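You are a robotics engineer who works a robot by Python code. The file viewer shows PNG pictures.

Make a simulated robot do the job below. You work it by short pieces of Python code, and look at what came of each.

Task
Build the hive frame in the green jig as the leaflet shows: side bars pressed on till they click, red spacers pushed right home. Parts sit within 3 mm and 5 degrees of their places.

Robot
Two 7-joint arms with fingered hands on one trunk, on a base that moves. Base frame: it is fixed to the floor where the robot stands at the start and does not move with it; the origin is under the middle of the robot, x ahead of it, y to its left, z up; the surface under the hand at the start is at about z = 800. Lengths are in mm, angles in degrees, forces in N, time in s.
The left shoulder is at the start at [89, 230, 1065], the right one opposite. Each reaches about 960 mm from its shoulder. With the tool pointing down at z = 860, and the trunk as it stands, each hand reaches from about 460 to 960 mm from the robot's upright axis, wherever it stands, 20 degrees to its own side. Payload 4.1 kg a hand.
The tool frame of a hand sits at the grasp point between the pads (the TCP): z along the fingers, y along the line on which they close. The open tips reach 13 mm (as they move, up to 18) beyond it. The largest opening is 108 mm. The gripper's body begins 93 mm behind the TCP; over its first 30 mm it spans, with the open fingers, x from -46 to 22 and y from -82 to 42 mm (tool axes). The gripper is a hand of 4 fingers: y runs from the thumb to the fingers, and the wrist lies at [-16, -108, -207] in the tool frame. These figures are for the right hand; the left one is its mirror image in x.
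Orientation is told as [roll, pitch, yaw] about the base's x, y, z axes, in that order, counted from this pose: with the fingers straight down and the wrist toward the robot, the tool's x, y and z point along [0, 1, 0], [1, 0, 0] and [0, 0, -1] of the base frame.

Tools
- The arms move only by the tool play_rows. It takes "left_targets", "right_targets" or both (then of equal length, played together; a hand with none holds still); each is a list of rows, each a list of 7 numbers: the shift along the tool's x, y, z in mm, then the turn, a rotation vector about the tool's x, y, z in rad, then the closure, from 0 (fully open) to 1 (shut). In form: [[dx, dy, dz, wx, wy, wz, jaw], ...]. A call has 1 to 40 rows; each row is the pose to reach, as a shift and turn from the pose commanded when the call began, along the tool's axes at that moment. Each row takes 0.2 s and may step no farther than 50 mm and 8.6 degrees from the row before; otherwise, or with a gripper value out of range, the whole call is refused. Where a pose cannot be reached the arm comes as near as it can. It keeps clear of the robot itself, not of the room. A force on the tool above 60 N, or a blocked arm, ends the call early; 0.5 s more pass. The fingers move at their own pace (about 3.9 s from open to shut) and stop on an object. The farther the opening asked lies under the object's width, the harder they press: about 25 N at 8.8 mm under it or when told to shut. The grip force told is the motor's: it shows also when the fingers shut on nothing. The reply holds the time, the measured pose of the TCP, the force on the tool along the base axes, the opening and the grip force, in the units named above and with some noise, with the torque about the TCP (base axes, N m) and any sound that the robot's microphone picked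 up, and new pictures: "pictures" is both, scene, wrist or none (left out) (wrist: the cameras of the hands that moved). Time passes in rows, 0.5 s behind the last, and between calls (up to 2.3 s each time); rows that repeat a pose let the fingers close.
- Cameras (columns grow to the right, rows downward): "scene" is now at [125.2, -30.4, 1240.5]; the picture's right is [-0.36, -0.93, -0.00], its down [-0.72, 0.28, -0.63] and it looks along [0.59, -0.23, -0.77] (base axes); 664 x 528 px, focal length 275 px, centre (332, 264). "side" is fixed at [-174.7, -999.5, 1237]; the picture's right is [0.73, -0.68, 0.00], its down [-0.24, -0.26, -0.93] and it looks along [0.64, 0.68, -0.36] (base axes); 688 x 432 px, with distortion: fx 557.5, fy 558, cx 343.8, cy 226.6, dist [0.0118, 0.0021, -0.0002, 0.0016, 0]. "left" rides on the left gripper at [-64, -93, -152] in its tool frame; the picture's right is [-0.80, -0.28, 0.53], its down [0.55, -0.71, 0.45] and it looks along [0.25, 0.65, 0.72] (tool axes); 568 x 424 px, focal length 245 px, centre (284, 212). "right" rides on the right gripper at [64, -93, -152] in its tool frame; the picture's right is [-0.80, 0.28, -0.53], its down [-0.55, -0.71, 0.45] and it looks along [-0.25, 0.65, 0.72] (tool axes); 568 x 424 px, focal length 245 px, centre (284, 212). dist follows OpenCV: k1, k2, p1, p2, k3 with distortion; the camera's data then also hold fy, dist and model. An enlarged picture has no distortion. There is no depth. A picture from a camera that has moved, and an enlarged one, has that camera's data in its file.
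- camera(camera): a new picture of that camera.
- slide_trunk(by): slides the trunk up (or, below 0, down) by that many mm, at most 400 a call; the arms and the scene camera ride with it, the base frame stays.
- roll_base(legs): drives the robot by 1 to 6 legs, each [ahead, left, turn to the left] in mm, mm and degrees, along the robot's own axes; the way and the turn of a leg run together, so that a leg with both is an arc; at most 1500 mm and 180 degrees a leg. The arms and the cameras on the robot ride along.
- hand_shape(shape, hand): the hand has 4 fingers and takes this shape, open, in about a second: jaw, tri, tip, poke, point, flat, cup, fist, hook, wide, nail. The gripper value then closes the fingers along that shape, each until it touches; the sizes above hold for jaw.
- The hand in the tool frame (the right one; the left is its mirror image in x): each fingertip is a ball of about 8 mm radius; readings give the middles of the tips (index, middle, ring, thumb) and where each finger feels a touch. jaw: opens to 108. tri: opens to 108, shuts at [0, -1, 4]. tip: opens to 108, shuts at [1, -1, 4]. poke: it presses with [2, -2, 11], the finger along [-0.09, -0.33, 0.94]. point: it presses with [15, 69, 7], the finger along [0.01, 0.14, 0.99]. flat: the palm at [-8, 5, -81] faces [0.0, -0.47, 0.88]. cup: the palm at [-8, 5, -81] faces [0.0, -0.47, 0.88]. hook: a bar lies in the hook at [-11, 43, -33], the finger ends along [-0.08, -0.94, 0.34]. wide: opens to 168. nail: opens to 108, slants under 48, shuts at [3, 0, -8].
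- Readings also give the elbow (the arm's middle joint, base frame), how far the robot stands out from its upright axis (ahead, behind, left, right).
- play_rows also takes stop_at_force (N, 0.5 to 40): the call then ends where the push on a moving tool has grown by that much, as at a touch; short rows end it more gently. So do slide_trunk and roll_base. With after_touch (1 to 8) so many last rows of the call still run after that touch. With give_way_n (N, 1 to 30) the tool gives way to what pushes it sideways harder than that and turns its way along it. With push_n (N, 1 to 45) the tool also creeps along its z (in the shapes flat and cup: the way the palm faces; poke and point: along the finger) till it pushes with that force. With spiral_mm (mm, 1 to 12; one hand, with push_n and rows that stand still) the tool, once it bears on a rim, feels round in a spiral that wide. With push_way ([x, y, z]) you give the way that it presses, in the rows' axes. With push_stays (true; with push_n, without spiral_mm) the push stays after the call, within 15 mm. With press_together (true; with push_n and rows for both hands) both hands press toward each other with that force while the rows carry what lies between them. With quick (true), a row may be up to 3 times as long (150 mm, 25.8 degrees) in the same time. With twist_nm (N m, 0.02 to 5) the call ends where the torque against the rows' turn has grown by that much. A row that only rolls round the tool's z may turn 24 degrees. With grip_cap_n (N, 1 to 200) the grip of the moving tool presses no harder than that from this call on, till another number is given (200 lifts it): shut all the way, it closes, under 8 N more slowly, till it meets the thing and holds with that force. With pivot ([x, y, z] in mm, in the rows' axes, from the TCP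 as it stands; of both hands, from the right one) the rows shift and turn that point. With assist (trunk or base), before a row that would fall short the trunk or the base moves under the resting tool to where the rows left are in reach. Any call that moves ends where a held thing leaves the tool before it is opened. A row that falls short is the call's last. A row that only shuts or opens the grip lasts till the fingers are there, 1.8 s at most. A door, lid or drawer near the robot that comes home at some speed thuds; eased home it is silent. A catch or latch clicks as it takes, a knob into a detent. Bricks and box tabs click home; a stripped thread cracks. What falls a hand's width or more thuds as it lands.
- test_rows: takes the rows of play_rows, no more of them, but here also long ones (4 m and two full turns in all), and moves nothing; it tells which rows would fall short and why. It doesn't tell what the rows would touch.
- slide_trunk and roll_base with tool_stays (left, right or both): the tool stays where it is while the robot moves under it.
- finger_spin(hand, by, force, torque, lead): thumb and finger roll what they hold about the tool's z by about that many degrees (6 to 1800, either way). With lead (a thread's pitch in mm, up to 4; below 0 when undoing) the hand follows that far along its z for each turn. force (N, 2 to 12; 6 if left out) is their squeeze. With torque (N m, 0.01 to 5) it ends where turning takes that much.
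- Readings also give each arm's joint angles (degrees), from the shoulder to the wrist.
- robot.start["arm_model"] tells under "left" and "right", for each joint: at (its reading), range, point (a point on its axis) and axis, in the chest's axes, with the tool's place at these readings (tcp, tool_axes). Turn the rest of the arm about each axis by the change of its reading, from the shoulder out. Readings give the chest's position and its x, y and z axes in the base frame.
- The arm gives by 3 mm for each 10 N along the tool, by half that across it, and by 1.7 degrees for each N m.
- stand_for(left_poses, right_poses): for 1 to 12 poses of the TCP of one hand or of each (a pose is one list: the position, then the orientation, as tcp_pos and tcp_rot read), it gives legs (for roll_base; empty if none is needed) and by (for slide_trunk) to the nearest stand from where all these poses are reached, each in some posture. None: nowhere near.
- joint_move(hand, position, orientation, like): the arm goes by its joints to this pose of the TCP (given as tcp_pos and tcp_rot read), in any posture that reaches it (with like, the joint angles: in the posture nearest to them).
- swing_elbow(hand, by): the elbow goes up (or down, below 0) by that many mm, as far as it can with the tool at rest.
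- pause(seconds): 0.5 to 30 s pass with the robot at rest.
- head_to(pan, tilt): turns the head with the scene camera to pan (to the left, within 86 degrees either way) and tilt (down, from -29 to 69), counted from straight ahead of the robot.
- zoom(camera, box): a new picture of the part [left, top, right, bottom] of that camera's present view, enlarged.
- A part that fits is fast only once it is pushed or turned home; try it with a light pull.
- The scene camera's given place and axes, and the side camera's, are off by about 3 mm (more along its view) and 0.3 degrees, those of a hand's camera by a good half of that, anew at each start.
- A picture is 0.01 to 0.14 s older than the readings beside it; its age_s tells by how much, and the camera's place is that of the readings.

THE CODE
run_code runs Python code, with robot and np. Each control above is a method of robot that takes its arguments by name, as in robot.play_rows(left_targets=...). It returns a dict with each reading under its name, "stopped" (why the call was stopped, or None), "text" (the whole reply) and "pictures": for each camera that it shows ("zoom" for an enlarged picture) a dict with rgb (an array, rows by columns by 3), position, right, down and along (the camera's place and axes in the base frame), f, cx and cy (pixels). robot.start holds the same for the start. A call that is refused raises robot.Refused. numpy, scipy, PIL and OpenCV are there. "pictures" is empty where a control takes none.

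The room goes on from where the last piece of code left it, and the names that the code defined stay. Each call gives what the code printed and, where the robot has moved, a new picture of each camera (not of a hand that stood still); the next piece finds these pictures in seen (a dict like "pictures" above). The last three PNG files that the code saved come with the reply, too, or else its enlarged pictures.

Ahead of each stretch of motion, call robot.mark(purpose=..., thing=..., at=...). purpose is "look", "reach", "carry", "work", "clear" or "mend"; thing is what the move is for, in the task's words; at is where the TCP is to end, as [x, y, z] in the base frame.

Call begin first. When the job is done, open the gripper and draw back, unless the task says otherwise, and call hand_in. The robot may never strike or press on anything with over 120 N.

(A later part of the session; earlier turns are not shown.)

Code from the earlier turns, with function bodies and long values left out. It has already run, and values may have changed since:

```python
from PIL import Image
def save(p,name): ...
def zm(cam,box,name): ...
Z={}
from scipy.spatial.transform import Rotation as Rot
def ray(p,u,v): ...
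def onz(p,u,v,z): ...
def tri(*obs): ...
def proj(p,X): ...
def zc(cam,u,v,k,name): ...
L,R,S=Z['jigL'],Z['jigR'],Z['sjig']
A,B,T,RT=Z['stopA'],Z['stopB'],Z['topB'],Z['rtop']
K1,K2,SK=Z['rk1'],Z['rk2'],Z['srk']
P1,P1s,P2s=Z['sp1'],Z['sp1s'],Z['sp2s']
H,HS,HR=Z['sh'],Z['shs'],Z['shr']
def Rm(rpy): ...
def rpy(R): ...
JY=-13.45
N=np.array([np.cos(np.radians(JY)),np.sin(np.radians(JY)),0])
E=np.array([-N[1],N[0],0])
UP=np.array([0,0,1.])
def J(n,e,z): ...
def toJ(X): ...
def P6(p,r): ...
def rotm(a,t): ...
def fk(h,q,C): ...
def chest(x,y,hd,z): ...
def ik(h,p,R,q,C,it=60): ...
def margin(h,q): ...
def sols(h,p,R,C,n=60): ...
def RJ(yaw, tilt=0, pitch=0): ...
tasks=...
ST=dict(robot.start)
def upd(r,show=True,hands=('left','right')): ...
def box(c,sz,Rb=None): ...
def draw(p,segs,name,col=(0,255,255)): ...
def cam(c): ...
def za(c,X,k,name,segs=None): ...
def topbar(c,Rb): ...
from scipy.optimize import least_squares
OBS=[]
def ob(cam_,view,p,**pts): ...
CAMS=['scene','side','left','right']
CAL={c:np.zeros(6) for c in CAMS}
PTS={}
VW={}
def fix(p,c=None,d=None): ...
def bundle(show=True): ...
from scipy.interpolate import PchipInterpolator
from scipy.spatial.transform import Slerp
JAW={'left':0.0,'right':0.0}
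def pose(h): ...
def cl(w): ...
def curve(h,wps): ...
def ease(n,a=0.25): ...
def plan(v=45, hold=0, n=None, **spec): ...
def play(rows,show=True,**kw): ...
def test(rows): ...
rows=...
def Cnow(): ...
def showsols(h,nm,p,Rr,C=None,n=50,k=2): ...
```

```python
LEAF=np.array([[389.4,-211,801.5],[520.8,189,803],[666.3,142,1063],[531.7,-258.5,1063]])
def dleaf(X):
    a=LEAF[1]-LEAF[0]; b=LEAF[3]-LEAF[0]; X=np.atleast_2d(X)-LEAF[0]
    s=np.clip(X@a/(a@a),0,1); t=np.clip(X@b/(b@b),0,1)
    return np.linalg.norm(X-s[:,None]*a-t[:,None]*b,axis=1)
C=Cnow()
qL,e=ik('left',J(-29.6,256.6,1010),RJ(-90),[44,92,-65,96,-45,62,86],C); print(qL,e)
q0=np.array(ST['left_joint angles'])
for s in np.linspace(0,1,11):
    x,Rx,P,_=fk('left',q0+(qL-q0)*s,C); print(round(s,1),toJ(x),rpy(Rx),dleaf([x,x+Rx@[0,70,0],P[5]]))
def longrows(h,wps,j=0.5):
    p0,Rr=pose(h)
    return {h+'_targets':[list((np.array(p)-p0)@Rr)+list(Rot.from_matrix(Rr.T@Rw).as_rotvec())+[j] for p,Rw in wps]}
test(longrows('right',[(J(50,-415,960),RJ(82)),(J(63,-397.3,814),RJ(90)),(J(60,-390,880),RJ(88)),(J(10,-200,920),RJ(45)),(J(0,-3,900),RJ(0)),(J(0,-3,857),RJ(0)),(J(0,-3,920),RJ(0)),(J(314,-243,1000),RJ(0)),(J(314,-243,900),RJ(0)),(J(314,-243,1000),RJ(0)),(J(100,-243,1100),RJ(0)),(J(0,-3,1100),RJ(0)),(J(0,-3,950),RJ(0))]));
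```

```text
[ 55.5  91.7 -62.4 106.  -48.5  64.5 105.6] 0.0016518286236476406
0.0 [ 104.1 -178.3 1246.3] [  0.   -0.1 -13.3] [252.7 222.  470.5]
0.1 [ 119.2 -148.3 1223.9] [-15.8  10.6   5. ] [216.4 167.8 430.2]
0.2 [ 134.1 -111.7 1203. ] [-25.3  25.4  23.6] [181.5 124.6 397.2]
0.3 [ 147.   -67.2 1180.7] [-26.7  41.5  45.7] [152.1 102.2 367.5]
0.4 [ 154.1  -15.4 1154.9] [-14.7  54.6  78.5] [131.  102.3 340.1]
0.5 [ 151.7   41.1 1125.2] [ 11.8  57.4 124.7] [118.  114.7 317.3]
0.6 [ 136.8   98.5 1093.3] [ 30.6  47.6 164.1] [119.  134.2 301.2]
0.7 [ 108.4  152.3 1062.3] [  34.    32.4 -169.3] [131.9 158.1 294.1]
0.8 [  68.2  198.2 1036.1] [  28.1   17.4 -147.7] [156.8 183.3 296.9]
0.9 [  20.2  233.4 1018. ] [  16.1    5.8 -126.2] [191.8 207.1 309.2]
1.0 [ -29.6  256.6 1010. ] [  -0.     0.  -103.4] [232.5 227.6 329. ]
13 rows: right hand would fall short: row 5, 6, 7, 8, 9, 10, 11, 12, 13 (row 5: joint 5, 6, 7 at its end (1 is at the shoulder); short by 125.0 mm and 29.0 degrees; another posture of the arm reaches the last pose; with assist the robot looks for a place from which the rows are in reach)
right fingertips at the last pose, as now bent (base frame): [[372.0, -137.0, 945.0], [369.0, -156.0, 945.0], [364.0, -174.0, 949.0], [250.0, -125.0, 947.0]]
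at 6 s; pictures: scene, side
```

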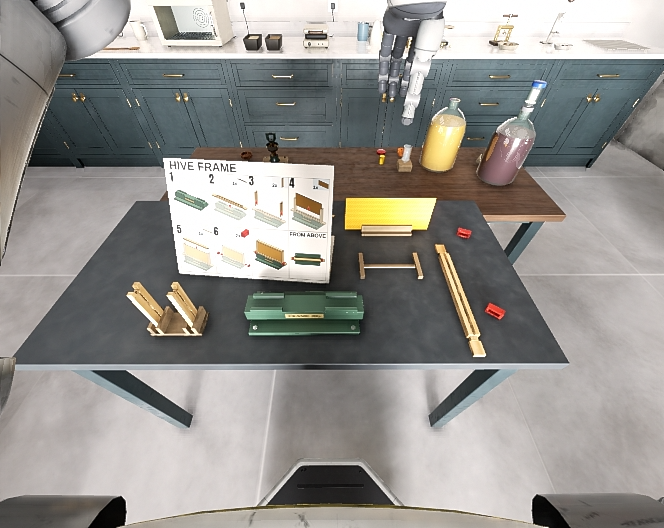

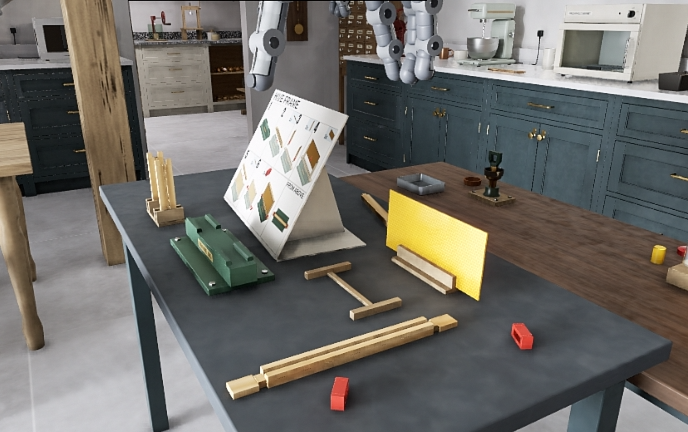

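```python
def body(h,q,C):
    x,Rx,P,A=fk(h,q,C); sx=1 if h=='right' else -1
    fe=P[4]+A[4]*((P[5]-P[4])@A[4])
    pts=[];rad=[]
    def seg(a,b,r,n=6):
        for s in np.linspace(0,1,n): pts.append(a+(b-a)*s); rad.append(r)
    seg(P[2],P[3],65); seg(P[3],P[4],60,3); seg(P[4],fe,52,8); seg(fe,P[5],50,3); seg(P[5],x+Rx@[-16*sx,-30,-105],45,4)
    pts.append(x+Rx@[64*sx,-93,-152]); rad.append(30)
    return np.array(pts),np.array(rad)
def clear(h,q,C):
    p,r=body(h,q,C); return (dleaf(p)-r).min()
bbA=(onz(fix(Z['bb2'],'left'),125,198,809.5)+onz(fix(Z['bb2'],'left'),121,251,809.5))/2
bbB=(onz(fix(Z['bb1'],'left'),363,149,809.5)+onz(fix(Z['bb1'],'left'),377,217,809.5))/2
print(toJ(bbA),toJ(bbB),np.linalg.norm(bbA-bbB),toJ(LEAF))
bbC=(bbA+bbB)/2; bbD=(bbA-bbB)/np.linalg.norm(bbA-bbB); bbY=-np.degrees(np.arctan2(bbD@N,bbD@E)); print(bbY)
import time; t0=time.time()
for h,yaw,off,pit,(dn,de,hd,z) in [('right',0,0,0,(340,-60,0,1186)),('right',0,0,0,(340,-60,0,1400)),('right',0,0,0,(340,100,0,1430)),('right',0,0,10,(340,-60,0,1186)),('right',0,0,10,(340,-60,0,1400)),('right',0,0,10,(340,100,0,1430)),('right',0,0,15,(340,-60,0,1300)),('left',0,0,10,(340,-60,0,1430)),('right',180,0,0,(340,0,30,1186))]:
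    b=J(-dn,de,0); C=chest(b[0],b[1],JY+hd,z)
    s=sols(h,bbC+off*bbD+[0,0,3],RJ(bbY+yaw,0,pit),C,60)
    s=sorted([q for q in s if margin(h,q)>8],key=lambda q:-clear(h,q,C))
    print(h,yaw,off,pit,dn,de,hd,z,len(s))
    for sg in(1,-1):
        for q in [q for q in s if q[5]*sg>0][:1]: print('   ',q.round(),round(margin(h,q)),'clear',round(clear(h,q,C)),toJ(fk(h,q,C)[2][[3,5]]).round().tolist())
print(time.time()-t0)
```

```text
[442.2 186.  809.5] [375.6 -63.3 809.5] 258.03163549078 [[  93.7  -60.6  801.5]
 [ 128.4  359.   803. ]
 [ 280.9  347.1 1063. ]
 [ 243.1  -73.7 1063. ]]
-14.95314199715695
right 0 0 0 340 -60 0 1186 9
    [  97.   -4. -133.   32.  -74.   47. -102.] 14 clear -3 [[97.0, -130.0, 1185.0], [300.0, 74.0, 1019.0]]
    [ 63.  -6. -55.  47.  14. -78.  78.] 17 clear -50 [[60.0, -166.0, 1017.0], [300.0, 73.0, 1020.0]]
right 0 0 0 340 -60 0 1400 0
right 0 0 0 340 100 0 1430 21
    [  62.  -13.  106.   20.   63.   22. -141.] 10 clear -29 [[48.0, -23.0, 1232.0], [300.0, 73.0, 1020.0]]
    [  59.   -4. -128.   19.   63.  -32.   98.] 17 clear -44 [[34.0, -35.0, 1207.0], [300.0, 73.0, 1020.0]]
right 0 0 10 340 -60 0 1186 16
    [  92.   -5. -131.   18.  -58.   53. -122.] 16 clear -3 [[95.0, -135.0, 1149.0], [336.0, 64.0, 1035.0]]
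    [  93.   -1. -117.   48.   89.  -53.   92.] 22 clear -43 [[104.0, -150.0, 1172.0], [336.0, 64.0, 1035.0]]
right 0 0 10 340 -60 0 1400 0
right 0 0 10 340 100 0 1430 0
right 0 0 15 340 -60 0 1300 0
left 0 0 10 340 -60 0 1430 22
    [ 60.  -3. 120.  20. 106.  28. 136.] 18 clear -41 [[56.0, 134.0, 1218.0], [344.0, 95.0, 1035.0]]
    [  62.    5. -115.   20.  102.  -23.   22.] 18 clear -41 [[64.0, 129.0, 1231.0], [344.0, 95.0, 1035.0]]
right 180 0 0 340 0 30 1186 11
    [ 81.  17. 136.  37.  76. 103.   7.] 11 clear -3 [[199.0, -6.0, 1136.0], [518.0, 49.0, 1019.0]]
    [  78.   34. -100.   28.  142.  -95. -133.] 20 clear 15 [[219.0, -60.0, 1145.0], [518.0, 49.0, 1019.0]]
5.062061548233032
at 6 s; pictures: none, as the robot has not moved
```

```python
C=Cnow()
qR,e=ik('right',J(63,-397.3,900),RJ(89.8),[46,71,-57,100,113,-59,-65],C); print(qR,e)
q0=np.array(ST['right_joint angles'])
for s in np.linspace(0,1,11):
    x,Rx,P,_=fk('right',q0+(qR-q0)*s,C); print(round(s,1),toJ(x),rpy(Rx))
q=qR
for p,Rw in [(J(63,-397.3,814),RJ(90)),(J(60,-390,880),RJ(88)),(J(10,-200,920),RJ(45)),(J(0,-3,900),RJ(0)),(J(0,-3,857),RJ(0)),(J(0,-3,920),RJ(0)),(J(314,-243,1000),RJ(0)),(J(314,-243,900),RJ(0)),(J(314,-243,1000),RJ(0)),(J(100,-243,1080),RJ(0)),(J(0,-3,1080),RJ(0)),(J(0,-3,950),RJ(0))]:
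    q,e=ik('right',p,Rw,q,C); print(toJ(p),q.round(),round(e,1),round(clear('right',q,C)))
```

```text
[ 51.2  76.7 -53.7 104.3 117.6 -64.2 -60.4] 0.13278453818593447
0.0 [ -68.7 -581.3 1200.2] [ -0.   -0.1 -13.4]
0.1 [  -8.1 -582.5 1219.3] [ -1.1 -14.2  -4.8]
0.2 [  42.7 -601.7 1234.1] [ -5.9 -25.4  -0.6]
0.3 [  82.6 -632.4 1232. ] [-11.9 -31.6   0.5]
0.4 [ 111.7 -662.7 1205.3] [-17.  -31.8   0.1]
0.5 [ 130.4 -678.8 1154.3] [-20.3 -26.3   0.3]
0.6 [ 138.9 -669.8 1087.5] [-21.4 -16.6   3.7]
0.7 [ 136.5 -631.9 1017.9] [-19.4  -5.4  12.6]
0.8 [ 122.9 -568.1  958.1] [-13.8   3.7  28.5]
0.9 [  98.2 -486.6  917.3] [-5.7  6.2 50.8]
1.0 [  62.9 -397.2  900. ] [-0.  -0.  76.3]
[  63.  -397.3  814. ] [ 46.  71. -57. 100. 113. -59. -65.] 0.1 324
[  60. -390.  880.] [ 50.  76. -55. 106. 115. -61. -58.] 0.1 324
[  10. -200.  920.] [ 52.  66. -64. 139.  48. -60.  45.] 0.0 209
[ -0.  -3. 900.] [  59.   20.  -72.  125.   26. -112.   98.] 0.0 166
[ -0.  -3. 857.] [  56.   20.  -77.  121.   21. -107.   98.] 0.0 145
[ -0.  -3. 920.] [  60.   19.  -70.  126.   28. -114.   97.] 0.0 176
[ 314. -243. 1000.] [ 69.  41. -55.  82.  49. -76.  53.] 0.2 110
[ 314. -243.  900.] [ 62.  38. -58.  79.  42. -67.  55.] 0.2 77
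[ 314. -243. 1000.] [ 69.  41. -55.  82.  49. -76.  53.] 0.2 110
[ 100. -243. 1080.] [ 64.  58. -45. 130.  57. -99.  75.] 0.0 236
[  -0.   -3. 1080.] [  84.   27.  -62.  130.   60. -115.  108.] 0.0 256
[ -0.  -3. 950.] [  74.   26.  -77.  129.   42. -108.  110.] 0.0 191
at 6 s; pictures: none, as the robot has not moved
```

```python
def jm(h,p,Rr,like):
    return upd(robot.joint_move(hand=h,position=[float(x) for x in p],orientation=[float(x) for x in rpy(Rr)],like=[float(x) for x in like]),True,[h])
def mark(pu,th,at): robot.mark(purpose=pu,thing=th,at=[round(float(x),1) for x in at])
mark('reach','side bar',J(-29.6,256.6,1010))
jm('left',J(-29.6,256.6,1010),RJ(-90),qL)
mark('reach','top bar',J(63,-397.3,814))
jm('right',J(63,-397.3,900),RJ(89.8),qR)
r=play(plan(right=([(J(63,-397.3,835),RJ(89.8))],cl(44)),n=11))
print(r['right_fingertips'],r['chest position'])
```

```text
t 10.6 stopped: None
  left J [ -29.   257.1 1009.8] rot [-0.1, 0.0, -103.5] F(n,e,z) [0.1 0.2 0.3] M [0.01, -0.04, 0.03] w 107.8 gf 0.2 q [ 55.  92. -61. 106. -49.  64. 106.]
t 15.2 stopped: None
  right J [  63.8 -397.   899.1] rot [-0.2, 0.0, 76.6] F(n,e,z) [-0.1  0.2 -0.3] M [-0.02, 0.02, -0.04] w 107.9 gf 0.0 q [ 51.  77. -53. 105. 118. -64. -61.]
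t 17.7 stopped: None
  right J [  60.7 -396.7  835.8] rot [0.0, -0.2, 76.2] F(n,e,z) [-0.4  0.1 -0.7] M [0.01, 0.0, -0.04] w 42.9 gf 0.0 q [ 46.  73. -55. 102. 114. -60. -64.]
  * right joints allow a turn about the tool's z of [190.0, -140.0]
[[8.9, 28.6, 4.2], [-10.0, 29.2, 3.8], [-27.2, 30.2, -0.1], [-2.2, -30.2, 2.9]] [-185.0, -75.6, 1184.1]
at 18 s; pictures: scene, right, left, side
```

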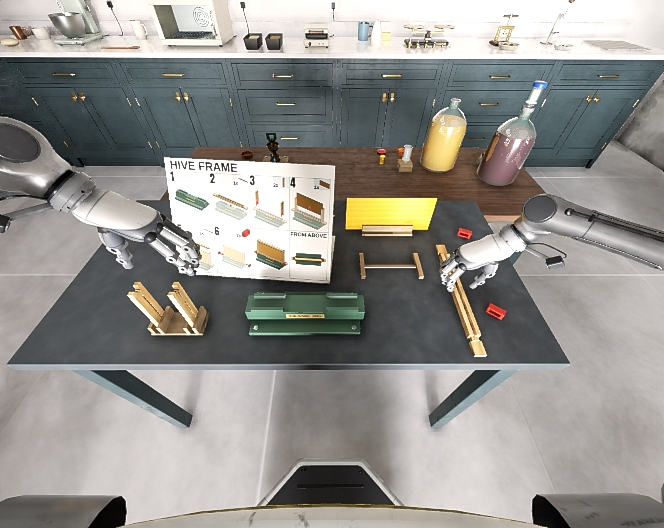

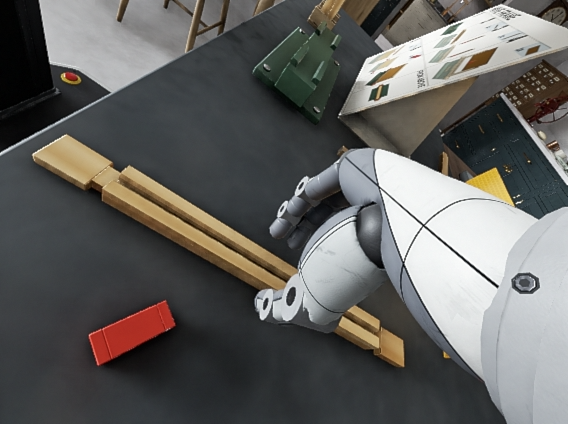

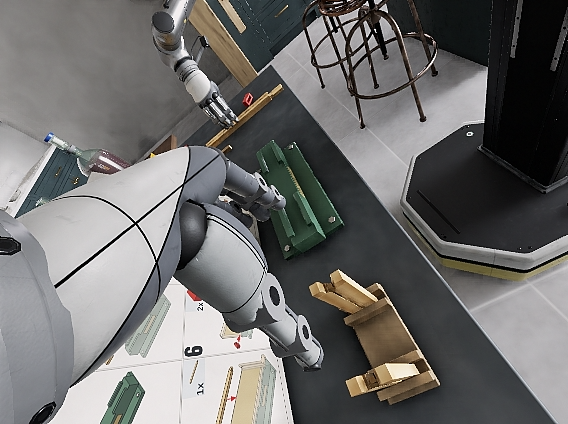

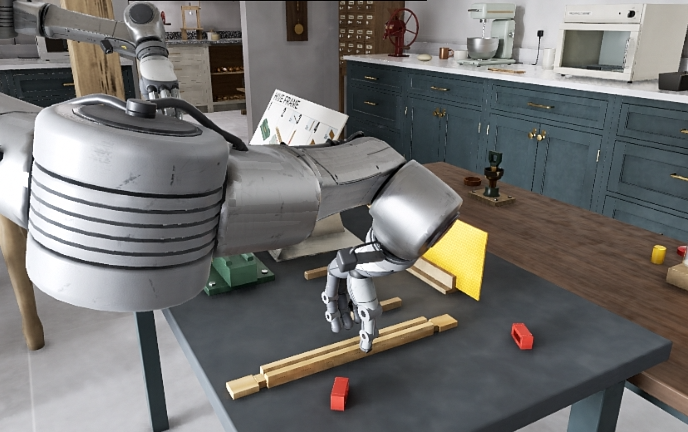

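```python
Z['r4']=zc('right',132,333,4,'a.png')
Z['r5']=zc('right',90,170,4,'b.png')
Z['l4']=zc('left',360,330,3,'c.png')
Z['l5']=zc('left',300,200,3.2,'d.png')
for k in ('p1','p2','p3','p4'): print(k,proj(fix(Z['r4'],'right'),PTS[k]))
for k in ('tC','tD'): print(k,proj(fix(Z['r5'],'right'),PTS[k]))
for k in ('a1','a2','a3','c1','c2','c3'): print(k,proj(fix(Z['l4'],'left'),PTS[k]))
for k in ('bNL','bFL','bNR','bFR','kNL','kFL'): print(k,proj(fix(Z['l5'],'left'),PTS[k]))
import os
def side_by(name,*ps):
    Hh=max(p['rgb'].shape[0] for p in ps)
    Image.fromarray(np.hstack([np.pad(p['rgb'],((0,Hh-p['rgb'].shape[0]),(0,0),(0,0))) for p in ps])).save(name)
os.remove('d.png')
```

```text
p1 [[454.7 184.7]]
p2 [[414.4  85.9]]
p3 [[109.  224.3]]
p4 [[146.1 344.9]]
tC [[439.8 196.1]]
tD [[330.2 286. ]]
a1 [[218.7  32.8]]
a2 [[232.9  60. ]]
a3 [[132.1  83. ]]
c1 [[360.2 312.8]]
c2 [[385.  358.8]]
c3 [[243.3 366.3]]
bNL [[383.5 275.5]]
bFL [[239.9 367.7]]
bNR [[251.3  44. ]]
bFR [[150.  121.7]]
kNL [[339.8 312.9]]
kFL [[262.  363.1]]
at 18 s; pictures: a.png, b.png, c.png
```

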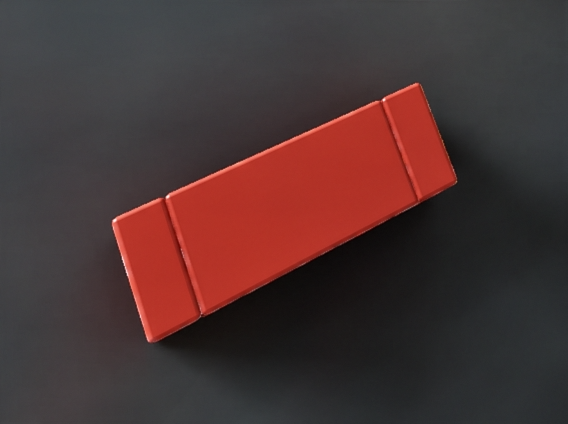

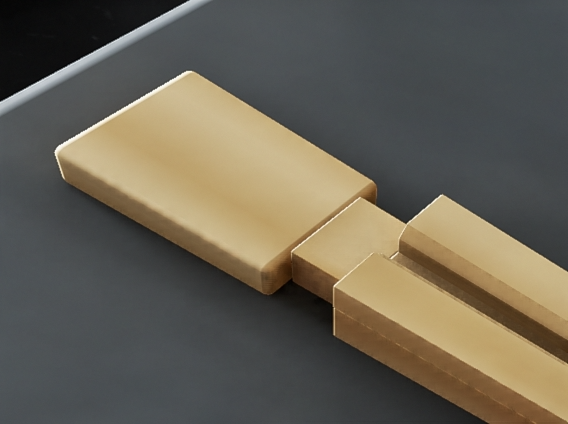

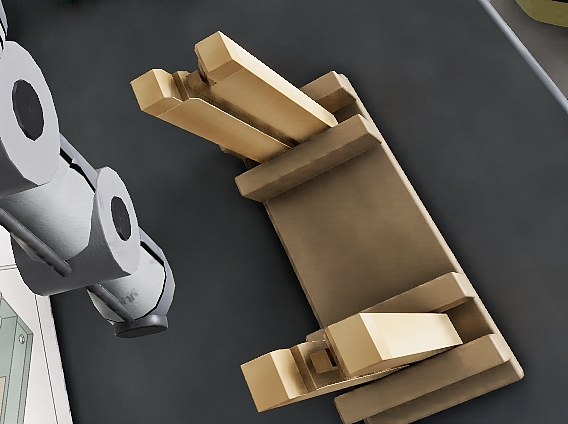

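```python
save(Z['l5'],'a.png')
Z['r6']=zc('right',295,75,4,'b.png')
for k in ('bNL','bFL','bNR','bFR','kNR','kFR'): print(k,proj(fix(Z['r6'],'right'),PTS[k]))
z=zc('side',355,315,4,'c.png')
```

```text
bNL [[316.1  38.3]]
bFL [[453.8 165.8]]
bNR [[174.3 182.4]]
bFR [[374.  350.6]]
kNR [[251.7 179.3]]
kFR [[359.5 276.3]]
at 18 s; pictures: a.png, b.png, c.png
```

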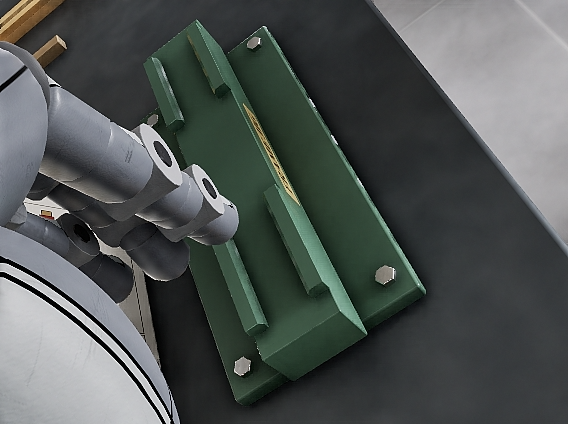

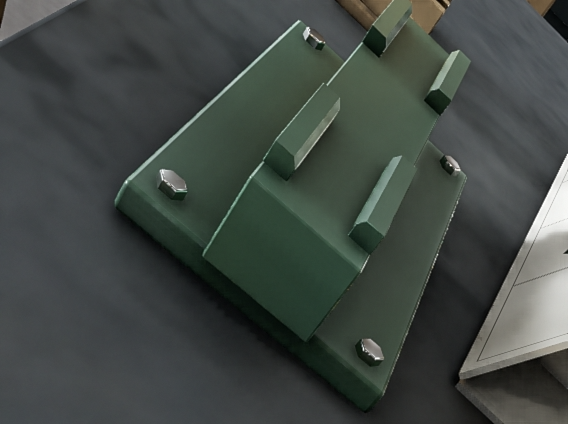

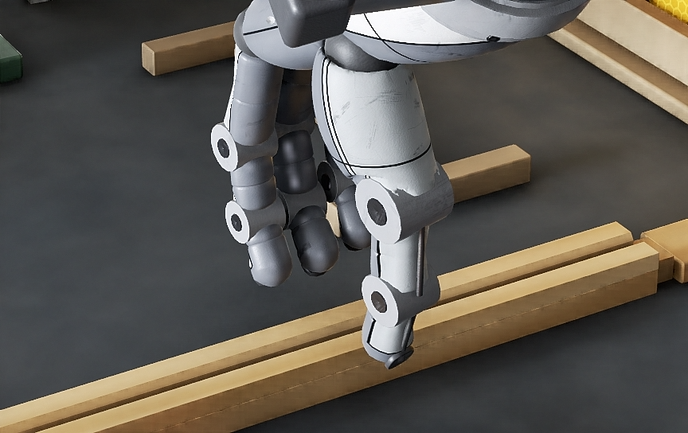

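```python
ob('right',2,Z['r4'],p1=(457,181),p2=(419,82),p3=(111,220),p4=(150,343))
ob('right',2,Z['r5'],tC=(443,194),tD=(333,286))
ob('right',2,Z['r6'],bNL=(315,37),bFL=(451,164),bNR=(173,181),bFR=(372,349),kNR=(249,177),kFR=(358,274))
ob('left',2,Z['l4'],a1=(219,30),a2=(233,58),a3=(130,82),c1=(359,313),c2=(383,359),c3=(241,366))
ob('left',2,Z['l5'],bNL=(385,274),bFL=(242,366),bNR=(253,42),bFR=(152,120),kNL=(340,312),kFL=(263,361))
bundle()
mark('reach','top bar',J(63,-397.3,814))
r=play(plan(right=([(J(63,-397.3,814),RJ(89.8))],None),n=4),stop_at_force=6)
def grip(h,c,n=1,**kw):
    r=play({h+'_targets':[[0,0,0,0,0,0,c]]*n},**kw); print('  tips',r[h+'_fingertips']); return r
if not r['stopped']:
    r=grip('right',cl(13))
    print(r['text'])
```

```text
{'scene': array([ 1.33, -2.71, -0.05, -0.03,  0.2 , -0.09]), 'side': array([ 1.11,  0.68, -0.61,  0.04, -0.02, -0.05]), 'left': array([ 0.57,  0.9 ,  1.07, -0.03, -0.06,  0.11]), 'right': array([ 0.01, -0.25, -2.45,  0.02,  0.05,  0.08])}
{('left', 1): array([0.04, 0.08, 0.  , 0.02, 0.04, 0.06]), ('right', 0): array([-0.1 , -0.14, -0.07,  0.02, -0.02, -0.01]), ('right', 1): array([ 0.06,  0.1 , -0.01, -0.01,  0.  , -0.01]), ('scene', 0): array([-0.08, -0.08, -0.09,  0.01,  0.01, -0.01]), ('scene', 1): array([ 0.13, -0.01,  0.08, -0.01,  0.01, -0.  ]), ('left', 2): array([ 0.04,  0.05,  0.05, -0.03, -0.05, -0.03]), ('right', 2): array([ 0.04,  0.  , -0.03, -0.01,  0.03,  0.04])}
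rms 0.9737619817495304 [('kFR', 'left', 1, array([-10. ,   1.8])), ('tA', 'right', 0, array([ 7.7, -0.7])), ('p3', 'right', 1, array([0.2, 2.6])), ('p2', 'scene', 1, array([1.3, 2.6]))]
a1 [-46.3 251.7 942.8]; a2 [-46.4 261.7 942.9]; a3 [-12.9 252.  942.9]; bFL [ 47.7 111.7 814.9]; bFR [  47.6 -118.   815.2]; bNL [-47.  111.5 814.4]; bNR [ -46.7 -118.4  815. ]; c1 [-46.2 332.  942.5]; c2 [-46.6 341.9 942.6]; c3 [-12.8 332.2 942.7]; kFL [ 24.3 135.6 843. ]; kFR [  24.1 -142.5  843.3]; kNL [-23.  135.6 842.8]; kNR [ -23.1 -142.1  843.8]; lA [ 237.2 -384.9  807.9]; lB [ 237.1 -409.8  808.2]; p1 [  18.7 -462.4  818.3]; p2 [   6.2 -452.7  818.1]; p3 [ -17.  -482.4  818.4]; p4 [  -4.6 -492.   818.7]; p5 [ -17.1 -482.3  799.6]; q1 [ 304.2 -474.1  818. ]; q2 [ 290.3 -467.4  818.1]; q3 [ 273.9 -501.2  818.4]; q4 [ 287.4 -508.   818.6]; q5 [ 273.7 -501.   799.6]; sBL [ 308.8 -111.3  807.8]; sBR [ 309.  -375.1  807.5]; sTL [ 314.3 -110.9  921.5]; sTR [ 314.1 -374.7  921.6]; tA [ 191.7 -384.5  816.3]; tB [ 192.  -409.7  816.2]; tC [ -66.1 -383.   816. ]; tD [ -66.2 -409.2  816.8]; t 19.1 stopped: None
  right J [  63.9 -398.   813.6] rot [0.1, 0.4, 76.1] F(n,e,z) [-0.1  0.4 -0.1] M [-0.02, 0.0, 0.0] w 42.9 gf 0.2 q [ 45.  71. -56. 100. 112. -60. -64.]
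  * right joints allow a turn about the tool's z of [190.0, -140.0]
t 20.4 stopped: None
  right J [  63.9 -398.3  813.4] rot [0.0, 0.4, 76.1] F(n,e,z) [0.5 0.3 0. ] M [-0.03, 0.0, -0.01] w 21.9 gf 24.8 q [ 45.  71. -56. 100. 112. -60. -64.]
  * left_mean force [0.01, -0.03, 0.01]
  * right_mean force [0.01, 0.17, 0.12]
  * right_touch [[8.1, 14.1, 4.1], [-8.9, 12.9, 4.7], [-26.4, 12.6, 0.6], [-1.1, -11.8, 4.1]]
  * right joints allow a turn about the tool's z of [190.0, -140.0]
  tips [[8.5, 18.9, 4.6], [-9.3, 18.6, 3.9], [-27.6, 18.0, 0.3], [-0.3, -17.0, 2.9]]
t: 20.4
left_tcp_pos: [343.9, 126.4, 1009.8]
left_tcp_rot: [-0.1, 0.0, -103.5]
left_force: [0.6, -0.4, 0.8]
left_mean force: [0.01, -0.03, 0.01]
left_moment: [-0.01, -0.02, 0.03]
left_grip_width: 107.8
left_grip_force: 0.0
left_shape: jaw
left_fingertips: [[-9.7, 60.7, 4.2], [9.8, 61.6, 4.6], [28.4, 61.8, 0.0], [7.0, -60.8, 1.8]]
left_joint angles: [54.7, 92.0, -61.3, 106.6, -48.6, 64.4, 105.9]
left_elbow: [144.8, 463.7, 1242.2]
right_tcp_pos: [281.9, -532.5, 813.4]
right_tcp_rot: [0.0, 0.4, 76.1]
right_force: [0.6, 0.2, 0.0]
right_mean force: [0.01, 0.17, 0.12]
right_moment: [-0.03, 0.0, -0.01]
right_grip_width: 21.9
right_grip_force: 24.8
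right_shape: jaw
right_fingertips: [[8.5, 18.9, 4.6], [-9.3, 18.6, 3.9], [-27.6, 18.0, 0.3], [-0.3, -17.0, 2.9]]
right_touch: [[8.1, 14.1, 4.1], [-8.9, 12.9, 4.7], [-26.4, 12.6, 0.6], [-1.1, -11.8, 4.1]]
right_joint angles: [45.0, 71.4, -55.5, 100.3, 111.9, -59.8, -64.4]
right_elbow: [-57.0, -687.6, 1124.6]
right joints allow a turn about the tool's z of: [190.0, -140.0]
trunk travel left (down, up): [-691.0, 249.0]
robot x, y, heading: [-187.8, -72.9, -13.2]
stands out: [627.0, 289.0, 676.0, 640.0]
chest position: [-185.0, -75.6, 1184.1]
chest axes: [[0.9729, -0.2313, -0.0035], [0.2313, 0.9729, -0.0001], [0.0035, -0.0007, 1.0]]
head pan, tilt: [-0.1, 48.1]
at 20 s; pictures: scene, right, side
```

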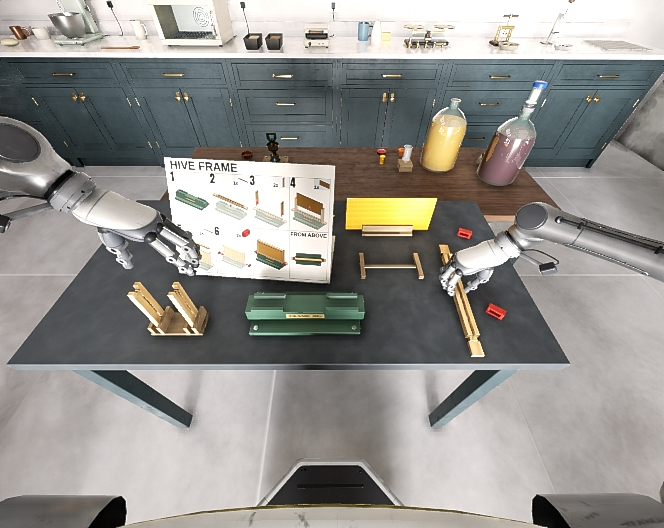

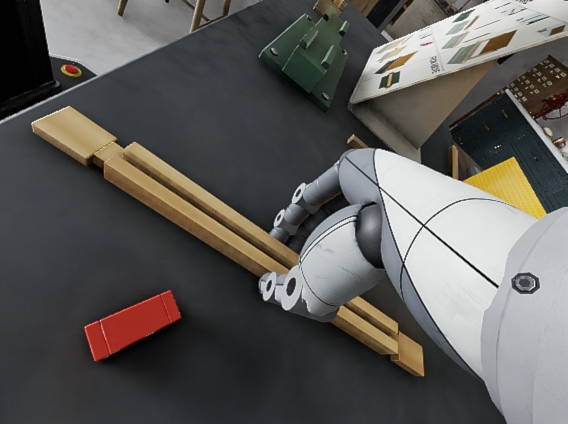

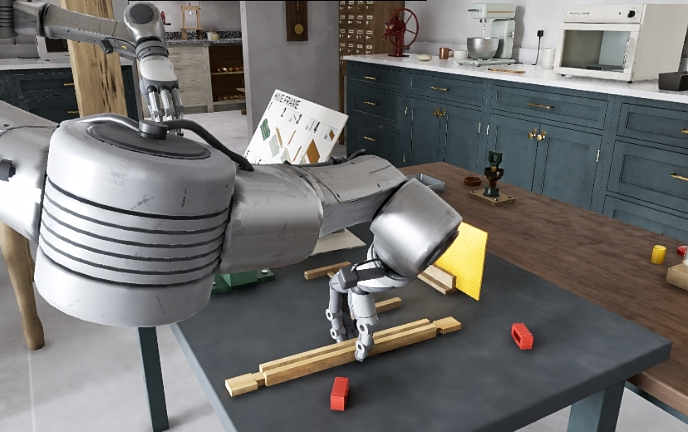

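```python
JN,JE,JZ=0.5,-3.3,843.3
rows=plan(right=([(J(60,-392,865),RJ(88)),(J(25,-200,905),RJ(42)),(J(2,-20,892),RJ(3)),(J(JN-1,JE,876),RJ(1.2))],None),v=38)
t=test(rows)
if 'short' not in t['text']:
    mark('carry','top bar',J(JN,JE,857))
    r=play(rows)
```

```text
19 rows: every row is in reach
right fingertips at the last pose, as now bent (base frame): [[331.0, -130.0, 874.0], [327.0, -146.0, 874.0], [323.0, -164.0, 878.0], [293.0, -130.0, 875.0]]
t 24.8 stopped: None
  right J [ -1.6  -2.4 879.3] rot [0.1, 0.3, -12.0] F(n,e,z) [ 1.1 -0.3 -0.6] M [-0.01, -0.01, -0.03] w 21.2 gf 23.5 q [  55.   20.  -73.  124.   22. -110.   94.]
  * right_touch [[8.6, 13.8, 4.2], [-9.4, 13.2, 3.9], [-26.7, 12.2, -0.4], [-1.0, -12.2, 2.9]]
  * right joints allow a turn about the tool's z of [60.0, -270.0]
at 25 s; pictures: scene, right, side
```

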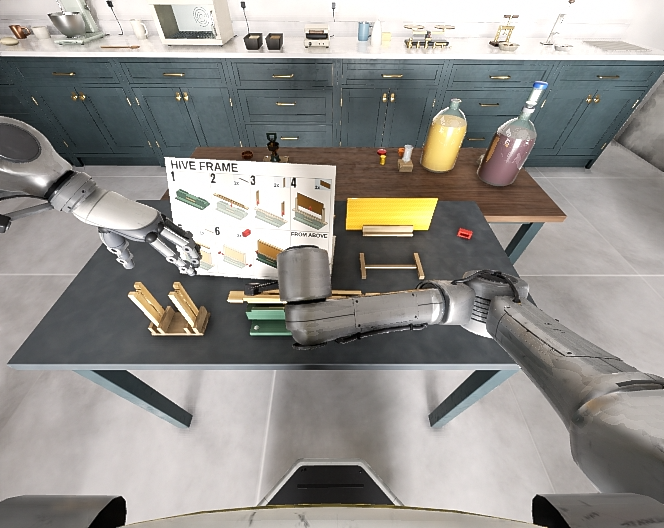

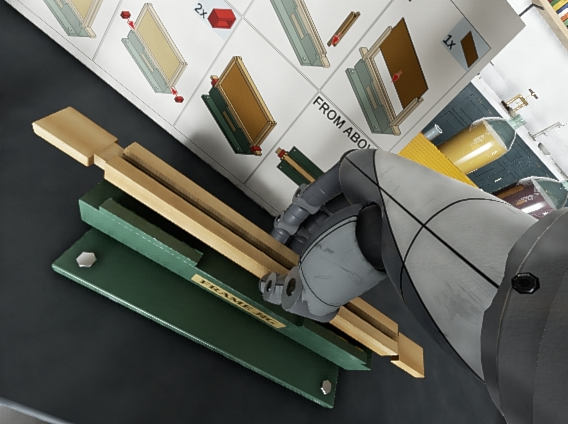

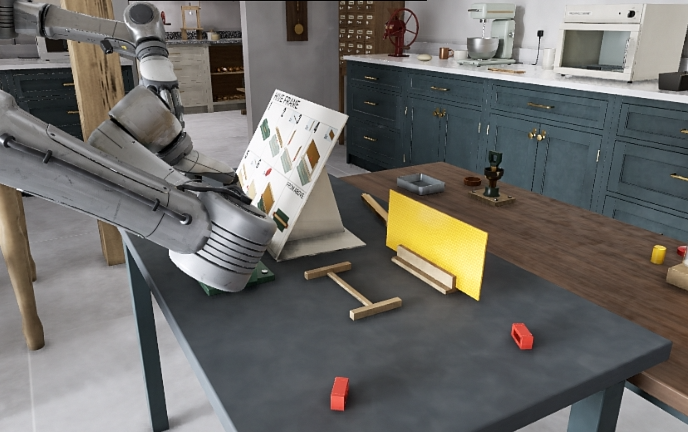

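```python
print(toJ(ST['right_elbow']))
Z['r7']=zc('right',100,175,3,'a.png')
Z['r8']=zc('right',375,360,4.5,'b.png')
Z['l6']=zc('left',300,200,2.8,'c.png')
for k in ('kNL','kFL'): print(k,proj(fix(Z['r7'],'right'),PTS[k]))
for k in ('kNR','bNR'): print(k,proj(fix(Z['r8'],'right'),PTS[k]))
for k in ('kNL','bNL','bNR'): print(k,proj(fix(Z['l6'],'left'),PTS[k]))
```

```text
[ -92.6 -349.6  984.6]
kNL [[229.9 280.6]]
kFL [[377.3 165.7]]
kNR [[267.3 246.3]]
bNR [[ 70.7 322.2]]
kNL [[333.3 300. ]]
bNL [[371.8 267.3]]
bNR [[257.   64.8]]
at 25 s; pictures: a.png, b.png, c.png
```

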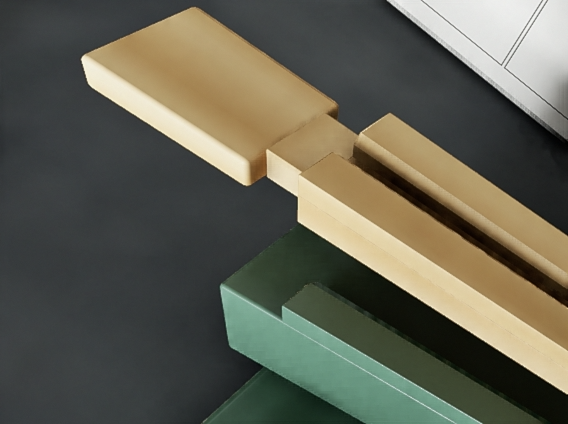

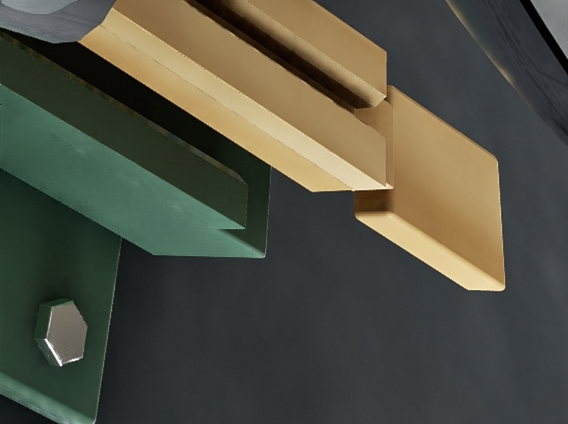

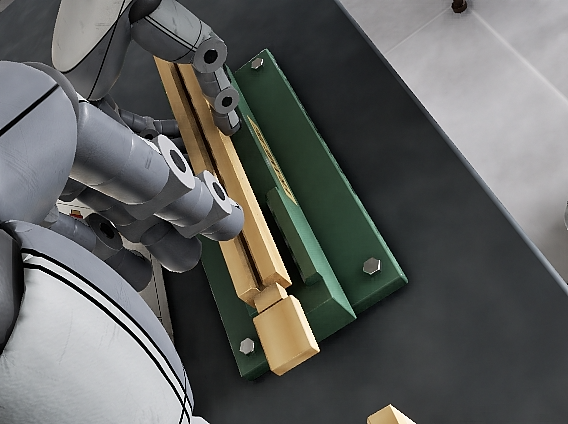

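```python
def fitobj(views,c0,R0_=None,prior=(30,10),vs=(2,.3),show=True):
    # views: list of (cam,[(pic,kind,pt,(u,v))]); kind 'w' world point, 'o' object point (jig-aligned local axes)
    B=np.c_[N,E,UP]; R0_=np.eye(3) if R0_ is None else R0_
    def f(x):
        Ro=B@Rot.from_rotvec(np.radians(x[3:6])).as_matrix()@R0_; c=J(*(c0+x[:3])); r=[]
        for i,(cm,ob_) in enumerate(views):
            d=x[6+6*i:12+6*i]
            for p,k,X,uv in ob_:
                W=(PTS[X] if isinstance(X,str) else X) if k=='w' else c+Ro@np.array(X,float)
                r+=list((proj(fix(p,cm,CAL[cm]+d),W)[0]-uv)/1.3)
        for i,(cm,_) in enumerate(views):
            v=vs if cm in('left','right') else ((.5,.07) if cm=='scene' else (.2,.02))
            r+=list(x[6+6*i:12+6*i]/np.repeat(v,3))
        r+=list(x[:6]/(np.repeat(prior,3) if len(prior)==2 else np.array(prior)))
        return np.array(r)
    s=least_squares(f,np.zeros(6+6*len(views)),loss='soft_l1',f_scale=2); x=s.x
    sd=np.sqrt(np.diag(np.linalg.inv(s.jac.T@s.jac)))[:6]
    n=sum(len(v[1]) for v in views)
    if show:
      with np.printoptions(precision=2):
        print('centre',c0+x[:3],'rot(n,e,z)',x[3:6],'sd',sd,'\n views',x[6:].reshape(-1,6).tolist() if 0 else x[6:],'\n res',(s.fun[:2*n]*1.3).round(1).reshape(-1,2).tolist())
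    return J(*(c0+x[:3])),B@Rot.from_rotvec(np.radians(x[3:6])).as_matrix()@R0_
BJ=np.c_[N,E,UP]
p=fix(Z['r5'],'right',CAL['right']+VW[('right',2)])
for nm,u,v,z in [('body top far',443,194,816.4),('body top near',333,286,816.4),('groove near',373,253,816.4),('groove far',408,222,816.4),('neck near',291,251,808.5),('neck far',360,197,808.5),('lug far',190,70,808.5),('lug near',54,152,808.5),('lug bot',65,180,799.6),('lug bot in',270,295,799.6),('neck bot',293,280,799.6),('body bot',334,335,799.6)]: print(nm,toJ(onz(p,u,v,z)))
a,b,c=Z['r7'],Z['r8'],Z['l6']
views=[('right',[(a,'w','kNL',(221,284)),(b,'w','kNR',(265,257)),(b,'w','bNR',(66,333)),(seen['right'],'w','bNL',(85.5,259)),
 (a,'o',(12.5,129.2,17),(390,113)),(a,'o',(-12.5,129.2,17),(299,174)),(a,'o',(-12.5,129.2,0),(298,221)),(a,'o',(12.5,175,9),(196,6)),(a,'o',(-12.5,175,9),(80,57)),
 (b,'o',(-12.5,-129.2,17),(394,187)),(b,'o',(12.5,-129.2,17),(387,52)),(b,'o',(-12.5,-129.2,0),(313,192)),(b,'o',(-12.5,-175,9),(506,290)),(b,'o',(12.5,-175,9),(498,159))]),
 ('left',[(c,'w','bNL',(373,265)),(c,'w','bNR',(257,63)),(c,'w','kNL',(333,298)),(c,'w','bFL',(247,345)),(c,'o',(-12.5,129.2,17),(286,275)),(c,'o',(12.5,129.2,17),(240,297))])]
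oc,oR=fitobj(views,np.array([0,-3,865.]))
```

```text
body top far [ -66.  -383.1  816.4]
body top near [ -66.2 -409.1  816.4]
groove near [ -66.1 -400.3  816.4]
groove far [ -66.2 -391.7  816.4]
neck near [ -77.6 -403.6  808.5]
neck far [ -77.5 -387.8  808.5]
lug far [-111.  -383.6  808.5]
lug near [-110.8 -409.1  808.5]
lug bot [-111.5 -408.3  799.6]
lug bot in [ -77.9 -408.3  799.6]
neck bot [ -77.4 -403.8  799.6]
body bot [ -66.1 -408.9  799.6]
centre [ -0.26  -1.65 863.92] rot(n,e,z) [-0.48  1.12 -1.1 ] sd [0.24 0.34 0.36 0.18 0.62 0.1 ] 
 views [-0.87 -1.46  1.63 -0.05  0.32 -0.21 -0.76 -0.04 -0.16 -0.15  0.03  0.04] 
 res [[0.0, -0.5], [-0.5, -0.0], [0.9, 0.2], [0.8, 0.5], [-1.0, 1.8], [1.7, 0.3], [1.3, 0.4], [-2.3, 0.1], [0.0, -2.2], [-7.4, -1.6], [-1.0, 1.2], [-0.9, -2.0], [3.6, 0.8], [2.3, 0.8], [-0.3, 0.5], [0.4, 0.0], [1.2, 0.2], [0.2, 0.8], [-7.7, -2.1], [1.3, 0.4]]
at 25 s; pictures: none, as the robot has not moved
```

```python
views=[('right',[(a,'w','kNL',(221,284)),(b,'w','kNR',(265,257)),(b,'w','bNR',(66,333)),(seen['right'],'w','bNL',(85.5,259)),
 (a,'o',(13,129.2,17),(390,113)),(a,'o',(-13,129.2,17),(299,174)),(a,'o',(-13,129.2,0),(298,221)),(a,'o',(12.5,174.5,9),(196,6)),(a,'o',(-12.5,174.5,9),(80,57)),
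 (b,'o',(-13,-129.2,17),(387,185)),(b,'o',(13,-129.2,17),(387,52)),(b,'o',(-13,-129.2,0),(313,192)),(b,'o',(-12.5,-174.5,9),(506,290)),(b,'o',(12.5,-174.5,9),(498,159))]),
 ('left',[(c,'w','bNL',(373,265)),(c,'w','bNR',(257,63)),(c,'w','kNL',(333,298)),(c,'w','bFL',(247,345)),(c,'o',(13,129.2,17),(240,297))])]
oc,oR=fitobj(views,np.array([0,-3,865.]))
def tcp_for(h,oc,oR,tc,tR):
    p,Rr=pose(h); D=tR@oR.T
    return tc+D@(p-oc),D@Rr
w1=tcp_for('right',oc,oR,J(JN,JE,854.5),BJ); w2=tcp_for('right',oc,oR,J(JN,JE,842),BJ)
print(toJ(w1[0]),rpy(w1[1]))
mark('carry','top bar',w2[0])
r=play(plan(right=([w1],None),n=4))
Z['r9']=zc('right',100,175,3,'a.png')
Z['r10']=zc('right',375,360,4.5,'b.png')
Z['l7']=zc('left',300,230,5,'c.png')
```

```text
centre [ -0.31  -1.93 864.31] rot(n,e,z) [-0.21  1.15 -1.01] sd [0.24 0.35 0.35 0.18 0.53 0.1 ] 
 views [ 0.12 -1.15  1.52  0.    0.14 -0.15 -0.3   0.21 -0.21 -0.12 -0.01  0.07] 
 res [[-0.1, -0.3], [-0.5, -0.0], [0.7, 0.2], [0.9, 0.4], [0.6, -0.2], [-0.5, 0.8], [-0.8, 1.0], [-0.7, 0.2], [1.7, -1.9], [-0.3, 3.0], [-1.0, -1.5], [-1.0, 0.3], [1.6, -0.8], [0.5, -0.7], [-0.6, 0.3], [0.3, 0.0], [0.9, -0.1], [0.0, 0.7], [-0.6, -0.7]]
[ -1.1  -3.9 869.5] [  0.3  -0.9 -11. ]
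t 26.1 stopped: None
  right J [ -1.2  -4.  867.6] rot [0.2, -0.9, -10.9] F(n,e,z) [ 0.6  0.  -0.8] M [-0.02, 0.02, -0.03] w 21.5 gf 23.9 q [  54.   20.  -75.  124.   19. -108.   94.]
  * right_touch [[9.8, 13.8, 3.7], [-9.6, 13.5, 3.5], [-26.8, 12.4, 0.4], [-0.9, -11.2, 2.8]]
  * right joints allow a turn about the tool's z of [10.0, -280.0]
at 26 s; pictures: scene, right, side, a.png, b.png, c.png
```

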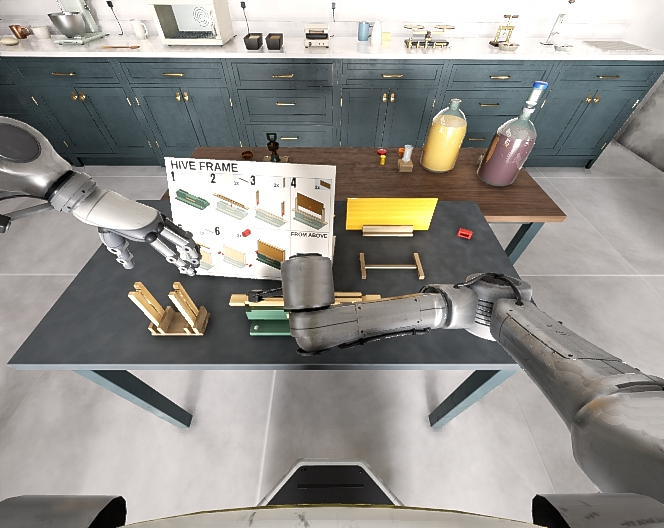

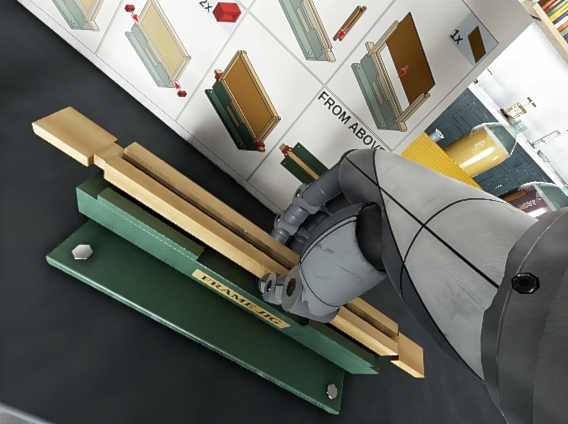

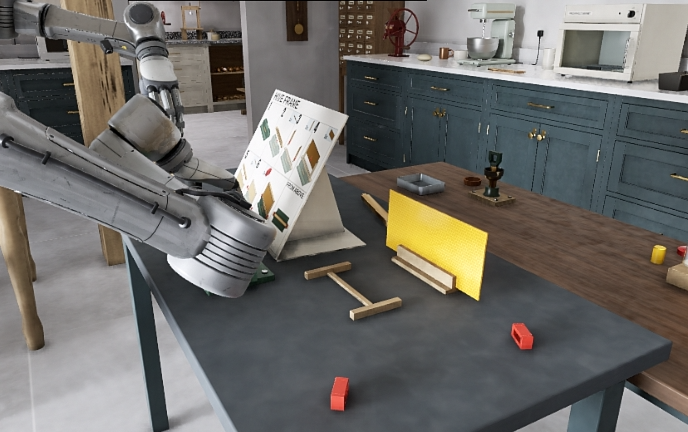

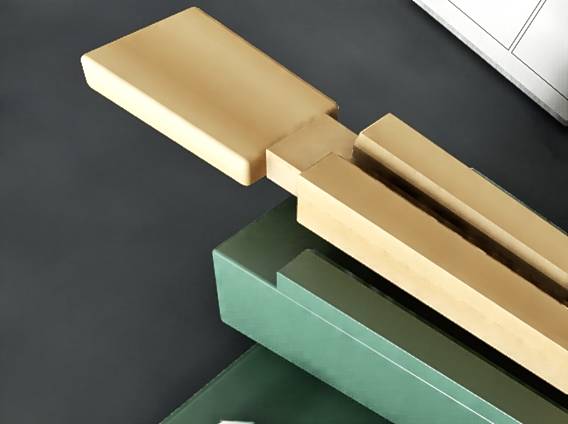

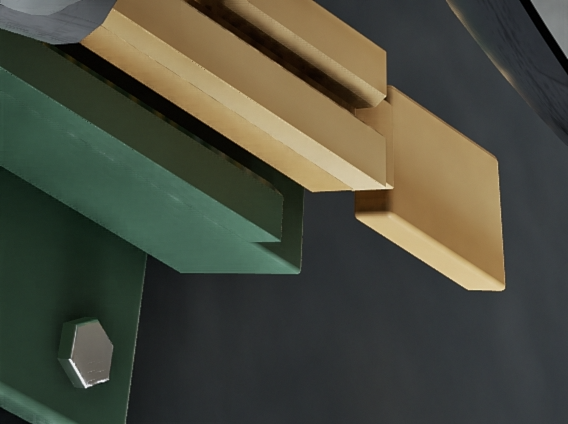

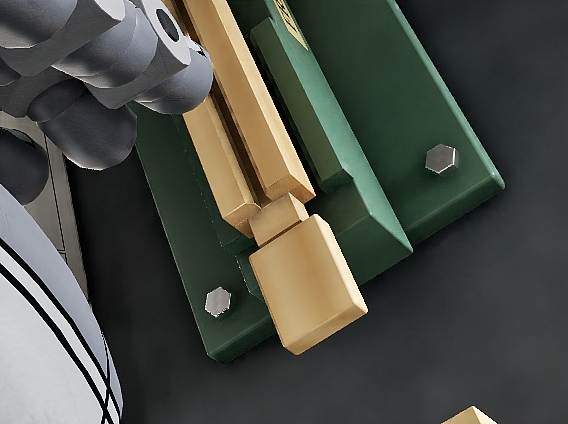

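```python
a,b,c=Z['r9'],Z['r10'],Z['l7']
def tb_o(a,b): return [(a,'o',(13,129.2,17),(390,113)),(a,'o',(-13,129.2,17),(299,174)),(a,'o',(-13,129.2,0),(298,221)),(a,'o',(12.5,174.5,9),(196,6)),(a,'o',(-12.5,174.5,9),(80,57)),
 (b,'o',(-13,-129.2,17),(387,187)),(b,'o',(13,-129.2,17),(387,52)),(b,'o',(-13,-129.2,0),(313,192)),(b,'o',(-12.5,-174.5,9),(506,290)),(b,'o',(12.5,-174.5,9),(498,159))]
views=[('right',[(a,'w','kNL',(213,250)),(b,'w','kNR',(300,273)),(b,'w','bNR',(91,352)),(seen['right'],'w','bNL',(81.5,251))]+tb_o(a,b)),
 ('left',[(c,'w','bNL',(441,158)),(c,'w','kNL',(370,215)),(c,'w','bFL',(217,301)),(c,'o',(13,129.2,17),(222,216)),(c,'o',(-13,129.2,17),(291,174)),(c,'o',(-13,129.2,0),(316,195))])]
oc,oR=fitobj(views,np.array([0,-3,853.]))
w1=tcp_for('right',oc,oR,J(JN,JE,850),BJ); w2=tcp_for('right',oc,oR,J(JN,JE,842.3),BJ)
print(toJ(w1[0]),rpy(w1[1]))
if np.linalg.norm((oc-J(JN,JE,0))[:2])<2:
    r=play(plan(right=([w1,w2],None),n=6,hold=2),stop_at_force=5)
    Z['r9']=zc('right',100,175,3,'a.png')
    Z['r10']=zc('right',375,360,4.5,'b.png')
    Z['l7']=zc('left',300,230,5,'c.png')
```

```text
centre [  0.53  -3.89 853.96] rot(n,e,z) [-0.04 -0.2   0.01] sd [0.19 0.24 0.29 0.12 0.49 0.08] 
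 views [ 0.11 -0.27  1.41 -0.09  0.07 -0.02  0.48  0.39 -0.54 -0.06 -0.06 -0.03] 
 res [[-0.2, -0.2], [-0.6, -0.5], [0.6, 0.6], [0.9, 0.9], [0.6, -0.3], [-0.5, 1.1], [-0.6, 1.0], [-0.7, -0.1], [1.7, -1.8], [-0.5, 1.5], [-0.6, -1.1], [-1.2, 0.4], [1.3, -0.5], [0.7, -0.5], [-0.8, -0.2], [1.2, 0.8], [-0.6, -0.2], [0.3, 1.2], [-0.5, -1.7], [0.4, -0.0]]
[ -1.2  -3.4 863.6] [  0.2  -0.7 -10.9]
t 28.1 stopped: None
  right J [ -0.8  -3.8 857.2] rot [0.2, -1.0, -10.9] F(n,e,z) [ 0.1 -0.4  3.8] M [0.0, -0.03, 0.03] w 21.6 gf 24.1 q [  53.   20.  -76.  123.   18. -107.   94.]
  * left_mean force [-0.16, -0.08, 0.3]
  * right_mean force [-0.26, -0.03, 3.35]
  * right_touch [[8.8, 14.2, 3.4], [-9.8, 12.7, 3.5], [-27.0, 12.0, 0.2], [-0.3, -11.9, 2.6]]
  * right joints allow a turn about the tool's z of [10.0, -280.0]
at 28 s; pictures: scene, right, side, a.png, b.png, c.png
```

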